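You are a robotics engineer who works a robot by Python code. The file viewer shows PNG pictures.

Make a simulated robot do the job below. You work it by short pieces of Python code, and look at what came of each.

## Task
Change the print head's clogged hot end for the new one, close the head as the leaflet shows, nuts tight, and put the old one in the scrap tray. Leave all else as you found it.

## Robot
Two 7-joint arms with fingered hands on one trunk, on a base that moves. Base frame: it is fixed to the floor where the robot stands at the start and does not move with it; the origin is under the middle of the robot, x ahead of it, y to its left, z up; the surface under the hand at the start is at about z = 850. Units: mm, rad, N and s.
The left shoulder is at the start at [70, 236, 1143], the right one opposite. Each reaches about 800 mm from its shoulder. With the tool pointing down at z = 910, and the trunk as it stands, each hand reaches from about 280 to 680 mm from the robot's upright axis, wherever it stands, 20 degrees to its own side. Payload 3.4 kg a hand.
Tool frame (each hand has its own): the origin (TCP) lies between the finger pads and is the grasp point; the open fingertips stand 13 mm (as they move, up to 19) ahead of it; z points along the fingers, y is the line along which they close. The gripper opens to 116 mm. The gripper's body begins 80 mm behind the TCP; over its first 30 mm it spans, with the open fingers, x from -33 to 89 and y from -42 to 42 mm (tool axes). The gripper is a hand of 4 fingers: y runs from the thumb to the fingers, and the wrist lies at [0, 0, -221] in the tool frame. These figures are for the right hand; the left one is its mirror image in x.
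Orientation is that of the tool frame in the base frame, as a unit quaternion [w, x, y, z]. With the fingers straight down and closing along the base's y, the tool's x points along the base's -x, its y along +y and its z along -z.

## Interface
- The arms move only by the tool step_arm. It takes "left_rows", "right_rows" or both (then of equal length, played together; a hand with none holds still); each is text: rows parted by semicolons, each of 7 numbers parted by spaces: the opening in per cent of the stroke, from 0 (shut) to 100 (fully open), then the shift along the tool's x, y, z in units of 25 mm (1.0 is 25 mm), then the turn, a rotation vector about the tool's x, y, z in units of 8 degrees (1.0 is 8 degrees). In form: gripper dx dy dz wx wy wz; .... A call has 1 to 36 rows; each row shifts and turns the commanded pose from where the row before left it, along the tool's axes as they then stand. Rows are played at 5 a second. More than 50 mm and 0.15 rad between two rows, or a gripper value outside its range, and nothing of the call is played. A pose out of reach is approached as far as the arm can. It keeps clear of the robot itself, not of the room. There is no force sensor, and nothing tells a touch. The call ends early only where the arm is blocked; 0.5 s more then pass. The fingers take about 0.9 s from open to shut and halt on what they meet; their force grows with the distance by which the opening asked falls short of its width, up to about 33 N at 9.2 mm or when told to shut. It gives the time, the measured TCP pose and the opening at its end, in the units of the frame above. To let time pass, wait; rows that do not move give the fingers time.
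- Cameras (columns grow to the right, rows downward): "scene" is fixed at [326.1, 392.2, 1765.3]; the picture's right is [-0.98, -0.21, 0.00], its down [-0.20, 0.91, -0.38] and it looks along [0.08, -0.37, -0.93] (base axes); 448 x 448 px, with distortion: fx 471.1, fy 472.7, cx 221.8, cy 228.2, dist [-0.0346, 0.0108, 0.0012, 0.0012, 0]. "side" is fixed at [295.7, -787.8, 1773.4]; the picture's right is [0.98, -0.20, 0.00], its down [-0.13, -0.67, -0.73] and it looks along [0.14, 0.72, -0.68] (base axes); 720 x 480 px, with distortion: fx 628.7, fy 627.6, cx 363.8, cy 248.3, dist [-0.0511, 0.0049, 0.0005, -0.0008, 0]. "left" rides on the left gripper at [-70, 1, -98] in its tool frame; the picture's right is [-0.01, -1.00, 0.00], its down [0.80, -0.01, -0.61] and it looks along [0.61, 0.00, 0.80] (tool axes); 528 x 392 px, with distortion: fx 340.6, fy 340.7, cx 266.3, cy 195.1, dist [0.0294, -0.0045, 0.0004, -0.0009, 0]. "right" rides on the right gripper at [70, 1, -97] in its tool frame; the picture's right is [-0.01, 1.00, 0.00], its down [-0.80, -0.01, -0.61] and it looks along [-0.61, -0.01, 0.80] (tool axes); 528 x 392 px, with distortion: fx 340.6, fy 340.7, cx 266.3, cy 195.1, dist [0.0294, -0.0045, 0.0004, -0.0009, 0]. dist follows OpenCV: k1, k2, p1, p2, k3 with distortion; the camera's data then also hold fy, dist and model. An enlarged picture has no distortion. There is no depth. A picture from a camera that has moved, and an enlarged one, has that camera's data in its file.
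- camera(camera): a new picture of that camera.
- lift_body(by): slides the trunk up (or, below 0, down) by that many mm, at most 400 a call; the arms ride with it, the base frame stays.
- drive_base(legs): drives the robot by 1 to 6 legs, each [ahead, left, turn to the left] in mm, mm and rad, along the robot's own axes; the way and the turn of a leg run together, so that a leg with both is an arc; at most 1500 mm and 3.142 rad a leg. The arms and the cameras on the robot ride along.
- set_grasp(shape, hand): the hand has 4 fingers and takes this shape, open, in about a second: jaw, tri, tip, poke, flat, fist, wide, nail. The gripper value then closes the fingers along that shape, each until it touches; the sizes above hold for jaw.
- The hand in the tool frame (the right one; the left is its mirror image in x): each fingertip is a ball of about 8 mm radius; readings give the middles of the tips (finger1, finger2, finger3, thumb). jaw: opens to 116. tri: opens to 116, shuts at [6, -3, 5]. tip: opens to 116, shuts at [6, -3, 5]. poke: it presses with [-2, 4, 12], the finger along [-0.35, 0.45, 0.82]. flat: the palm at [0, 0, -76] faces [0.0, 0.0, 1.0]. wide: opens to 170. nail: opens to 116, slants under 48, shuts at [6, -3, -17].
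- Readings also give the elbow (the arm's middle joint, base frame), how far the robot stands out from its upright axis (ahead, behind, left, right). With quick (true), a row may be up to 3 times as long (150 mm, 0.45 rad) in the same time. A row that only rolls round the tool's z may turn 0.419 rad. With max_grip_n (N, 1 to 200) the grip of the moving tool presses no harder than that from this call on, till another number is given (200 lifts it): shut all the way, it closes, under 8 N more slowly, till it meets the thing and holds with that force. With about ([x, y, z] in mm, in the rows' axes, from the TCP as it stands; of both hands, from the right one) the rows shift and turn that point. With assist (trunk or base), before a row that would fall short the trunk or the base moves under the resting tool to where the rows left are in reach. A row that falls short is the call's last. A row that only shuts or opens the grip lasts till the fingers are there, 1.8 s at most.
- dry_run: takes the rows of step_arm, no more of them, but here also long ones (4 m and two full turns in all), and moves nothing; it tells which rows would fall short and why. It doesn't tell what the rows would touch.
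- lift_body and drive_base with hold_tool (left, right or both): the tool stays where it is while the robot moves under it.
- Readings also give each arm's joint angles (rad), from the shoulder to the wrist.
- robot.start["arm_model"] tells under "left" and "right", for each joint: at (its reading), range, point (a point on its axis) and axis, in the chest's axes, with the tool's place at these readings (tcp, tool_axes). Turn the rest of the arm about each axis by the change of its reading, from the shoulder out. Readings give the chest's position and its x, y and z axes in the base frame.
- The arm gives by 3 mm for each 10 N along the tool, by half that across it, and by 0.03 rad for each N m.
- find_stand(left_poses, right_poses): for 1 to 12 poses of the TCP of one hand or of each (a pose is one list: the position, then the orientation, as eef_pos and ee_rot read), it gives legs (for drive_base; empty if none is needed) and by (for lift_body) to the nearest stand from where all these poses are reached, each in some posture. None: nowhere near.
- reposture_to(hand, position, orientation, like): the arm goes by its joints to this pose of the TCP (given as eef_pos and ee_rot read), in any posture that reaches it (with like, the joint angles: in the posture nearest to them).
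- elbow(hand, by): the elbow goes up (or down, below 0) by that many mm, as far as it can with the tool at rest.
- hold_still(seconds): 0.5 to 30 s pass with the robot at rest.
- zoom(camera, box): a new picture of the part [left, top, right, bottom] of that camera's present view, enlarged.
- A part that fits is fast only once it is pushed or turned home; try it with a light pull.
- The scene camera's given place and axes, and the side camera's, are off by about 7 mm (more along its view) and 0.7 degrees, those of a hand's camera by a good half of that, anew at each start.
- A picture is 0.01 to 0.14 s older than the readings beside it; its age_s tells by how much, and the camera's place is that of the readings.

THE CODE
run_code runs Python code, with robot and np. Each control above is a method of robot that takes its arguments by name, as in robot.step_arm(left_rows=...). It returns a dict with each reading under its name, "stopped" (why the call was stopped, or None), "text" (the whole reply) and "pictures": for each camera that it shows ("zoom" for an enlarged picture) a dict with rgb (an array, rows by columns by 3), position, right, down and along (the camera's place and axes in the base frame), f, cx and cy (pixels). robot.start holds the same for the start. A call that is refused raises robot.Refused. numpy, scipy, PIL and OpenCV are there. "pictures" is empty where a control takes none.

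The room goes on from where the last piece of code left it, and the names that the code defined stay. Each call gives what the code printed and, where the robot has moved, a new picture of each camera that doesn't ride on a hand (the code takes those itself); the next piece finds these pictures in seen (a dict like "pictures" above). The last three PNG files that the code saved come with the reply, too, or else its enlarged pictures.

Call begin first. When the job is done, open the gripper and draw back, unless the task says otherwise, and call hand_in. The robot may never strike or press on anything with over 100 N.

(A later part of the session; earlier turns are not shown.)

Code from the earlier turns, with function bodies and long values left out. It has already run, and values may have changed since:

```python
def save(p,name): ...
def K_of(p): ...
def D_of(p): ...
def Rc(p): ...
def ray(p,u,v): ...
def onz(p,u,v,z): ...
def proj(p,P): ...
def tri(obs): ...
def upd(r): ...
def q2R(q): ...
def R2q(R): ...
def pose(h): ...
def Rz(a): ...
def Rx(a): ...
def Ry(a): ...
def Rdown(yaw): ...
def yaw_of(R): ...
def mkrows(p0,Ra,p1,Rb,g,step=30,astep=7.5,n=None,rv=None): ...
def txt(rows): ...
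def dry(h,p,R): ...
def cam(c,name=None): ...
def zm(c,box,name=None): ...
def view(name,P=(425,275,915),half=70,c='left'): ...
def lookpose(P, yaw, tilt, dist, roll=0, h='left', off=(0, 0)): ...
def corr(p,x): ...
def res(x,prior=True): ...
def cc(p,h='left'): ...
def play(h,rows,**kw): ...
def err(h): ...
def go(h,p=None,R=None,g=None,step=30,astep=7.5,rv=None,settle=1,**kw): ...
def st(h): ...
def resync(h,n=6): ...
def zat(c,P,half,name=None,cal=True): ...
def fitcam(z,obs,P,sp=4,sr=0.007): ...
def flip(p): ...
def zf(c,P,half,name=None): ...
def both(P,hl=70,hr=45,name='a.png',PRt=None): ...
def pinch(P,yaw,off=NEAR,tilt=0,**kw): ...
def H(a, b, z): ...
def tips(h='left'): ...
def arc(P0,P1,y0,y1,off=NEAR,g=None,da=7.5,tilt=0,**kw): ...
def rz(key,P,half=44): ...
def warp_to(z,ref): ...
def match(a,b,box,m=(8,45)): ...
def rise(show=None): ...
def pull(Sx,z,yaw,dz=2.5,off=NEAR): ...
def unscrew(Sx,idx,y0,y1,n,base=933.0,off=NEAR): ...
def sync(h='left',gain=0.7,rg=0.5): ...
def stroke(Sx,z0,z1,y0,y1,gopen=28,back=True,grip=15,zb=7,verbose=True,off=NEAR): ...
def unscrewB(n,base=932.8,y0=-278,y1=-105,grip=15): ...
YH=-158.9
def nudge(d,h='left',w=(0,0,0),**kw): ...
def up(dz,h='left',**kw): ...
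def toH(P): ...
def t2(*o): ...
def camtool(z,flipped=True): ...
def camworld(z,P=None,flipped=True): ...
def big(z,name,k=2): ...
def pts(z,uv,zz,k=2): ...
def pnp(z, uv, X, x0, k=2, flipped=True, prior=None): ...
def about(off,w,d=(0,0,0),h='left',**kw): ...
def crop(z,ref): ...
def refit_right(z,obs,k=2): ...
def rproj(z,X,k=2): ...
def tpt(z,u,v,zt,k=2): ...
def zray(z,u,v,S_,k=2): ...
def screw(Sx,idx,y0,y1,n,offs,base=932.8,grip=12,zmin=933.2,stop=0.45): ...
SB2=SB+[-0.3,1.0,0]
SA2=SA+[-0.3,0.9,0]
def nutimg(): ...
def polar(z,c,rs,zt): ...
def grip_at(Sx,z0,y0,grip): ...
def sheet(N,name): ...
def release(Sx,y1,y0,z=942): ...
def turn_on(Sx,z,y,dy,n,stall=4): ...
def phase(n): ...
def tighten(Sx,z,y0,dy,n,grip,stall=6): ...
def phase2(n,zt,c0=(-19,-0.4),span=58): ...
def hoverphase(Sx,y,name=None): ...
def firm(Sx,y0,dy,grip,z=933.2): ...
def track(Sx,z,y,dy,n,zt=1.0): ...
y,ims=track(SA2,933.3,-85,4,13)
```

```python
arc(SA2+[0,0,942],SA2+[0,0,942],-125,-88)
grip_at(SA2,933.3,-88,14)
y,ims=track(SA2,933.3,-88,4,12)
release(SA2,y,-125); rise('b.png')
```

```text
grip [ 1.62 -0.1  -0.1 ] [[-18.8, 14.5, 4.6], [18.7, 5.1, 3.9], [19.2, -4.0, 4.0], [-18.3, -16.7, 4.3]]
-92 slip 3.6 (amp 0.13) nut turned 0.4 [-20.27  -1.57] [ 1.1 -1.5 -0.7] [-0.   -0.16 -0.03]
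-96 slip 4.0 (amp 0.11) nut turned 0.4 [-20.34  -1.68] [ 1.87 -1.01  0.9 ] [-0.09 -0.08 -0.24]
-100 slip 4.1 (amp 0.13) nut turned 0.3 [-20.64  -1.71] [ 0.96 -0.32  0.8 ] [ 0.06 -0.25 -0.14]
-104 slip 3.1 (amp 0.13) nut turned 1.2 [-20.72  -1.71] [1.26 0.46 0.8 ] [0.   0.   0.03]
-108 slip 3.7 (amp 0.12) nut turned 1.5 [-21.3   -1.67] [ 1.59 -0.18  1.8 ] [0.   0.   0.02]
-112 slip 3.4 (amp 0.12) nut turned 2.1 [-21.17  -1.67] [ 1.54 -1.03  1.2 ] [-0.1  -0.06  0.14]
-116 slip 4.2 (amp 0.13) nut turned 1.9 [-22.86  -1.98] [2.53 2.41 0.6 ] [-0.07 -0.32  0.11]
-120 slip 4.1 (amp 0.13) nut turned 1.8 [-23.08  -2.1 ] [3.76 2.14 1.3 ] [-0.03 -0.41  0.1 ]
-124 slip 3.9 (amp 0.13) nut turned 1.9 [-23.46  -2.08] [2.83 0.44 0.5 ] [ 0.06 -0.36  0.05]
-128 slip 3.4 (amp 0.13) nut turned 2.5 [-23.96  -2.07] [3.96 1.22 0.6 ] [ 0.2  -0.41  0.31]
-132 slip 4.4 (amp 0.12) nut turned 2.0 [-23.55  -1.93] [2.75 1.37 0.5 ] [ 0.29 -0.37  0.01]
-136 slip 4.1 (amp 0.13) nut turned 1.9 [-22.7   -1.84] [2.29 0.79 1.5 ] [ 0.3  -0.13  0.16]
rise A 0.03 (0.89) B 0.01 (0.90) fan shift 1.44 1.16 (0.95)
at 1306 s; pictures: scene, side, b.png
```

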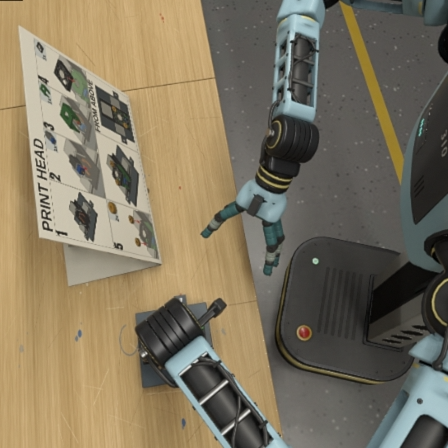

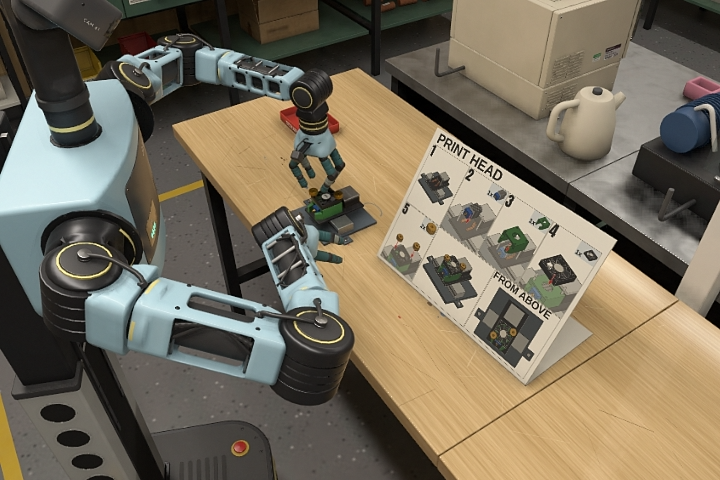

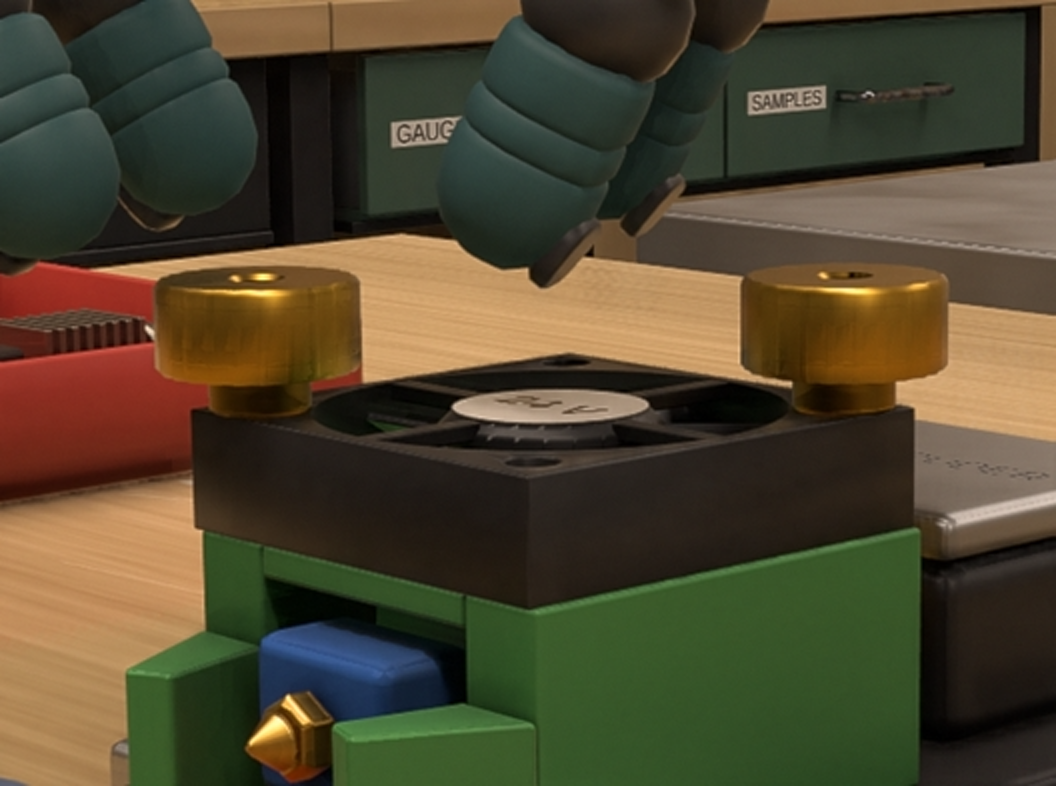

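```python
pinch(SA2+[0,0,960],-125); pinch(SB2+[0,0,960],-125); sync(); pinch(SB2+[0,0,942],-125,step=5)
grip_at(SB2,933.0,-125,17)
y,ims=track(SB2,933.0,-125,4,10)
release(SB2,y,-105,z=945); rise('b.png')
```

```text
grip [ 0.24 -0.35  0.9 ] [[-19.0, 13.9, 3.9], [19.4, 5.2, 4.3], [18.7, -5.8, 3.9], [-19.6, -14.6, 3.3]]
-129 slip 3.8 (amp 0.12) nut turned 0.2 [-20.02  -0.77] [-0.02  0.44  0.9 ] [ 0.51 -0.01  0.18]
-133 slip 3.4 (amp 0.12) nut turned 0.8 [-20.19  -0.77] [0.28 0.41 0.5 ] [ 0.15 -0.06  0.29]
-137 slip 3.7 (amp 0.13) nut turned 1.2 [-19.3   -0.94] [-0.25 -1.25  0.2 ] [-0.04  0.11  0.43]
-141 slip 4.8 (amp 0.12) nut turned 0.3 [-18.06  -0.94] [-1.82 -1.85  1.6 ] [0.22 0.08 0.05]
-145 slip 3.9 (amp 0.12) nut turned 0.5 [-18.07  -1.19] [-1.92 -1.59  1.1 ] [ 0.03 -0.11  0.17]
-149 slip 4.0 (amp 0.12) nut turned 0.4 [-18.42  -1.07] [-0.45 -1.08  0.5 ] [0.05 0.25 0.21]
-153 slip 4.1 (amp 0.12) nut turned 0.3 [-19.99  -0.97] [ 0.11 -1.52  0.6 ] [ 0.03 -0.11  0.18]
-157 slip 3.9 (amp 0.12) nut turned 0.4 [-20.05  -1.05] [ 0.25 -1.71  1.  ] [0.34 0.07 0.32]
-161 slip 3.4 (amp 0.12) nut turned 1.0 [-20.04  -1.14] [0.08 0.32 1.1 ] [0.32 0.17 0.34]
-165 slip 3.6 (amp 0.11) nut turned 1.4 [-20.33  -1.21] [-0.41 -1.51  0.3 ] [ 0.14 -0.21  0.4 ]
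rise A 0.03 (0.95) B 0.01 (0.91) fan shift 1.20 1.14 (0.96)
at 1328 s; pictures: scene, side, b.png
```

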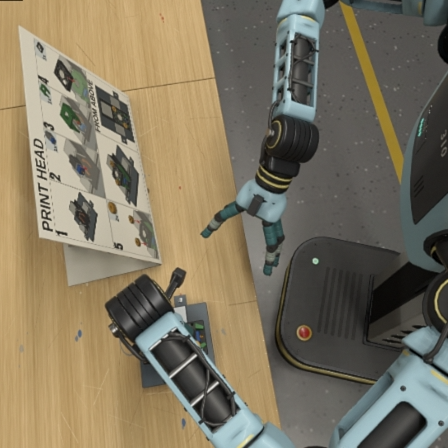

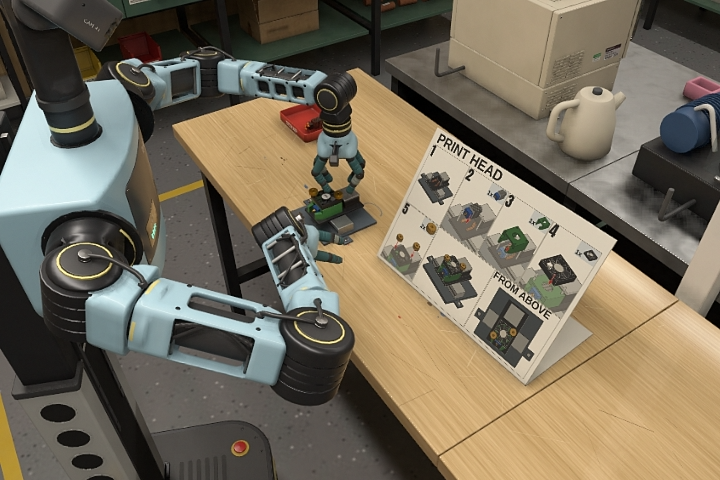

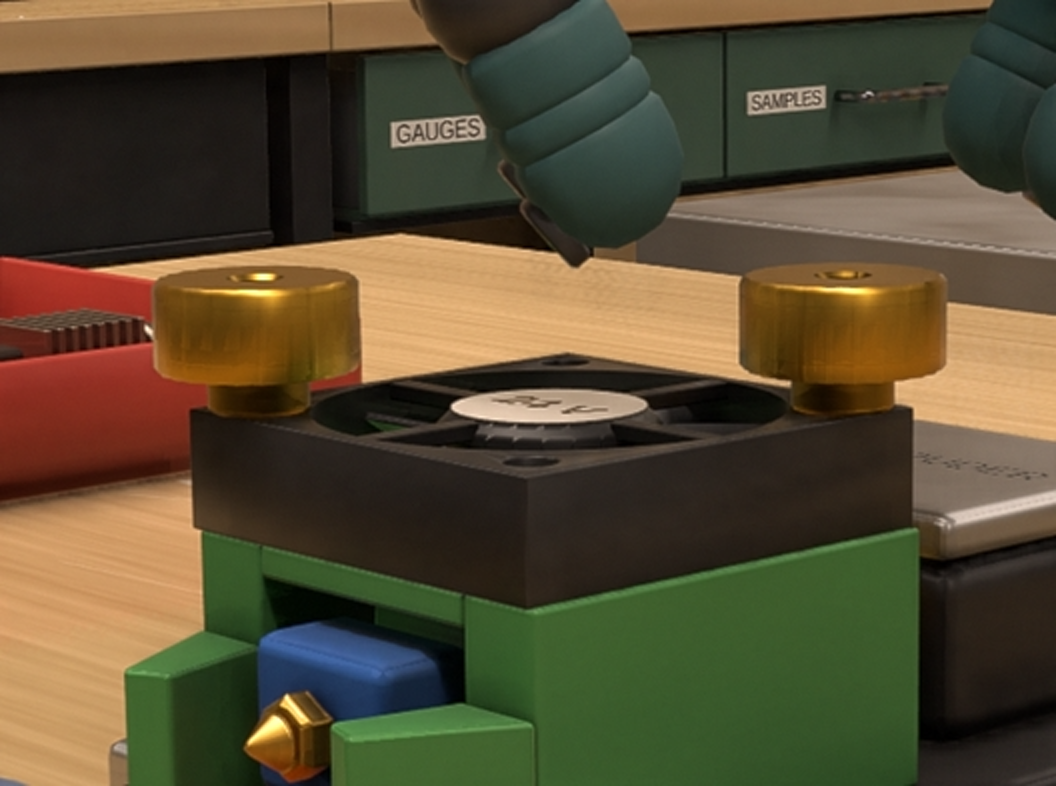

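```python
pinch(SB2+[0,0,985],-105,step=10)
P=H(0,0,920); p,R=lookpose(P,YH,-22,225); print(p)
go('left',p,R,g=100,max_grip_n=200); z=zf('left',P,120); big(z,'a.png')
go('left',[300,400,1080],Rdown(YH)); st('left')
go('right',[380,-30,1040],Rdown(40)@Ry(-15)); go('right',[360,-170,1110],Rdown(0)); st('right')
upd(robot.hold_still(seconds=2))
zm('side',[265,85,395,255],'b.png'); zm('scene',[120,285,230,395],'c.png')
```

```text
[ 398.56  284.92 1019.91]
left t 1332.9 p [ 300.6  398.3 1080.3] yaw -158.7 err [ 0.6 -1.7  0.3] [0.11 0.02 0.22] open 115.9 q [1.1, 1.92, -0.95, 2.32, 1.8, -1.59, -0.76]
right t 1336.8 p [ 359.1 -166.7 1111.1] yaw 0.2 err [-0.9  3.3  1.1] [-0.11  0.11  0.23] open 115.9 q [1.77, 0.97, -1.45, 2.22, 1.83, -1.73, -0.3]
at 1339 s; pictures: scene, side, a.png, b.png, c.png
```

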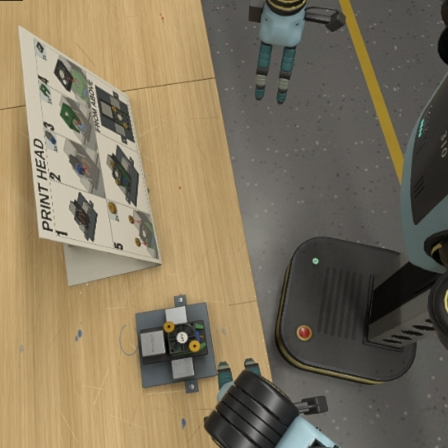

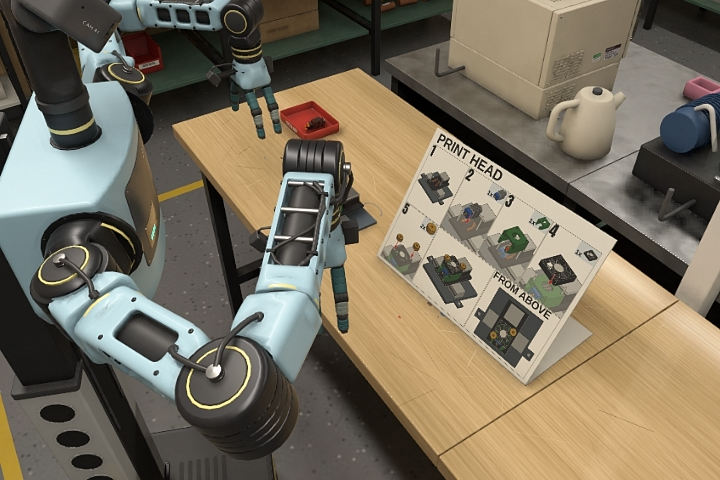

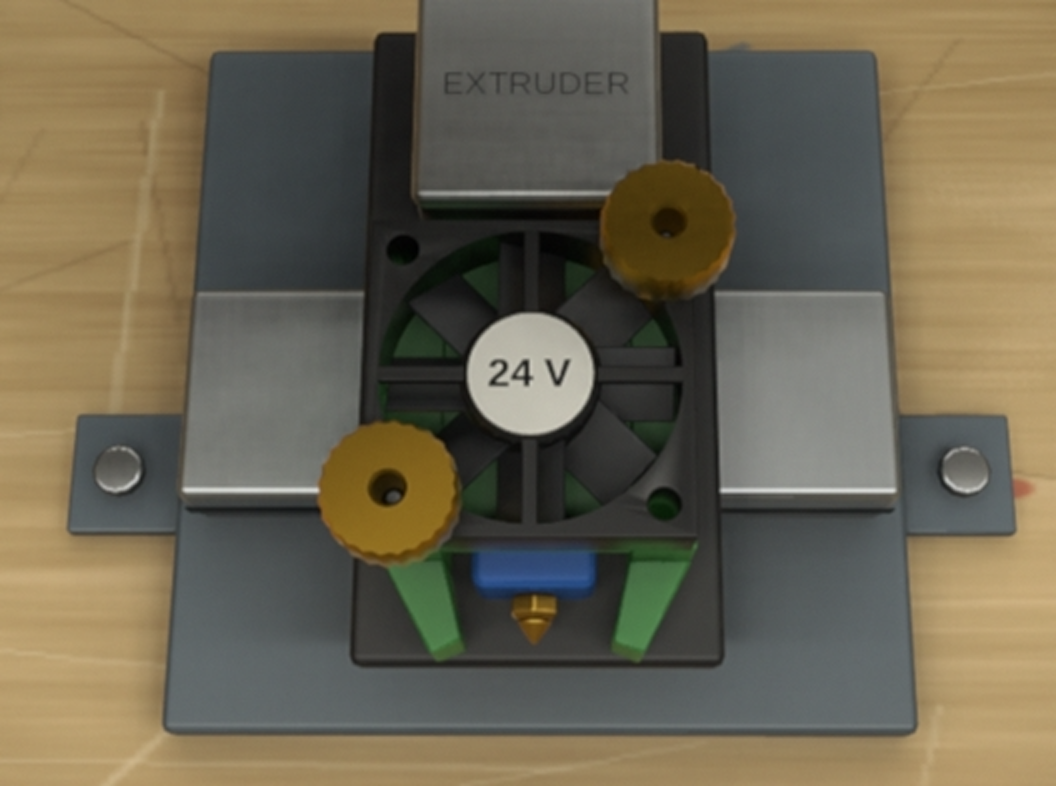

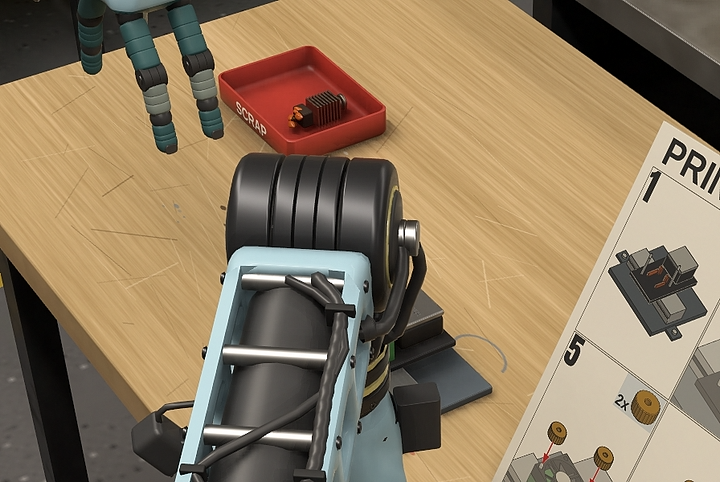

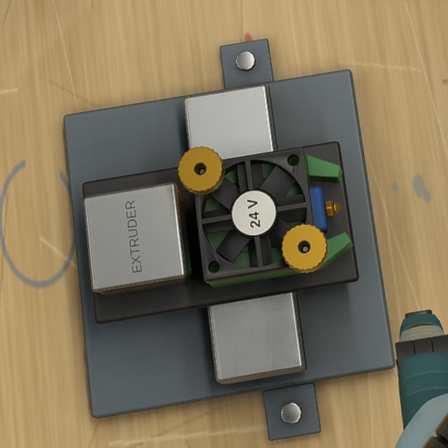

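Request:
hand_in()

```text
Handed in.
```

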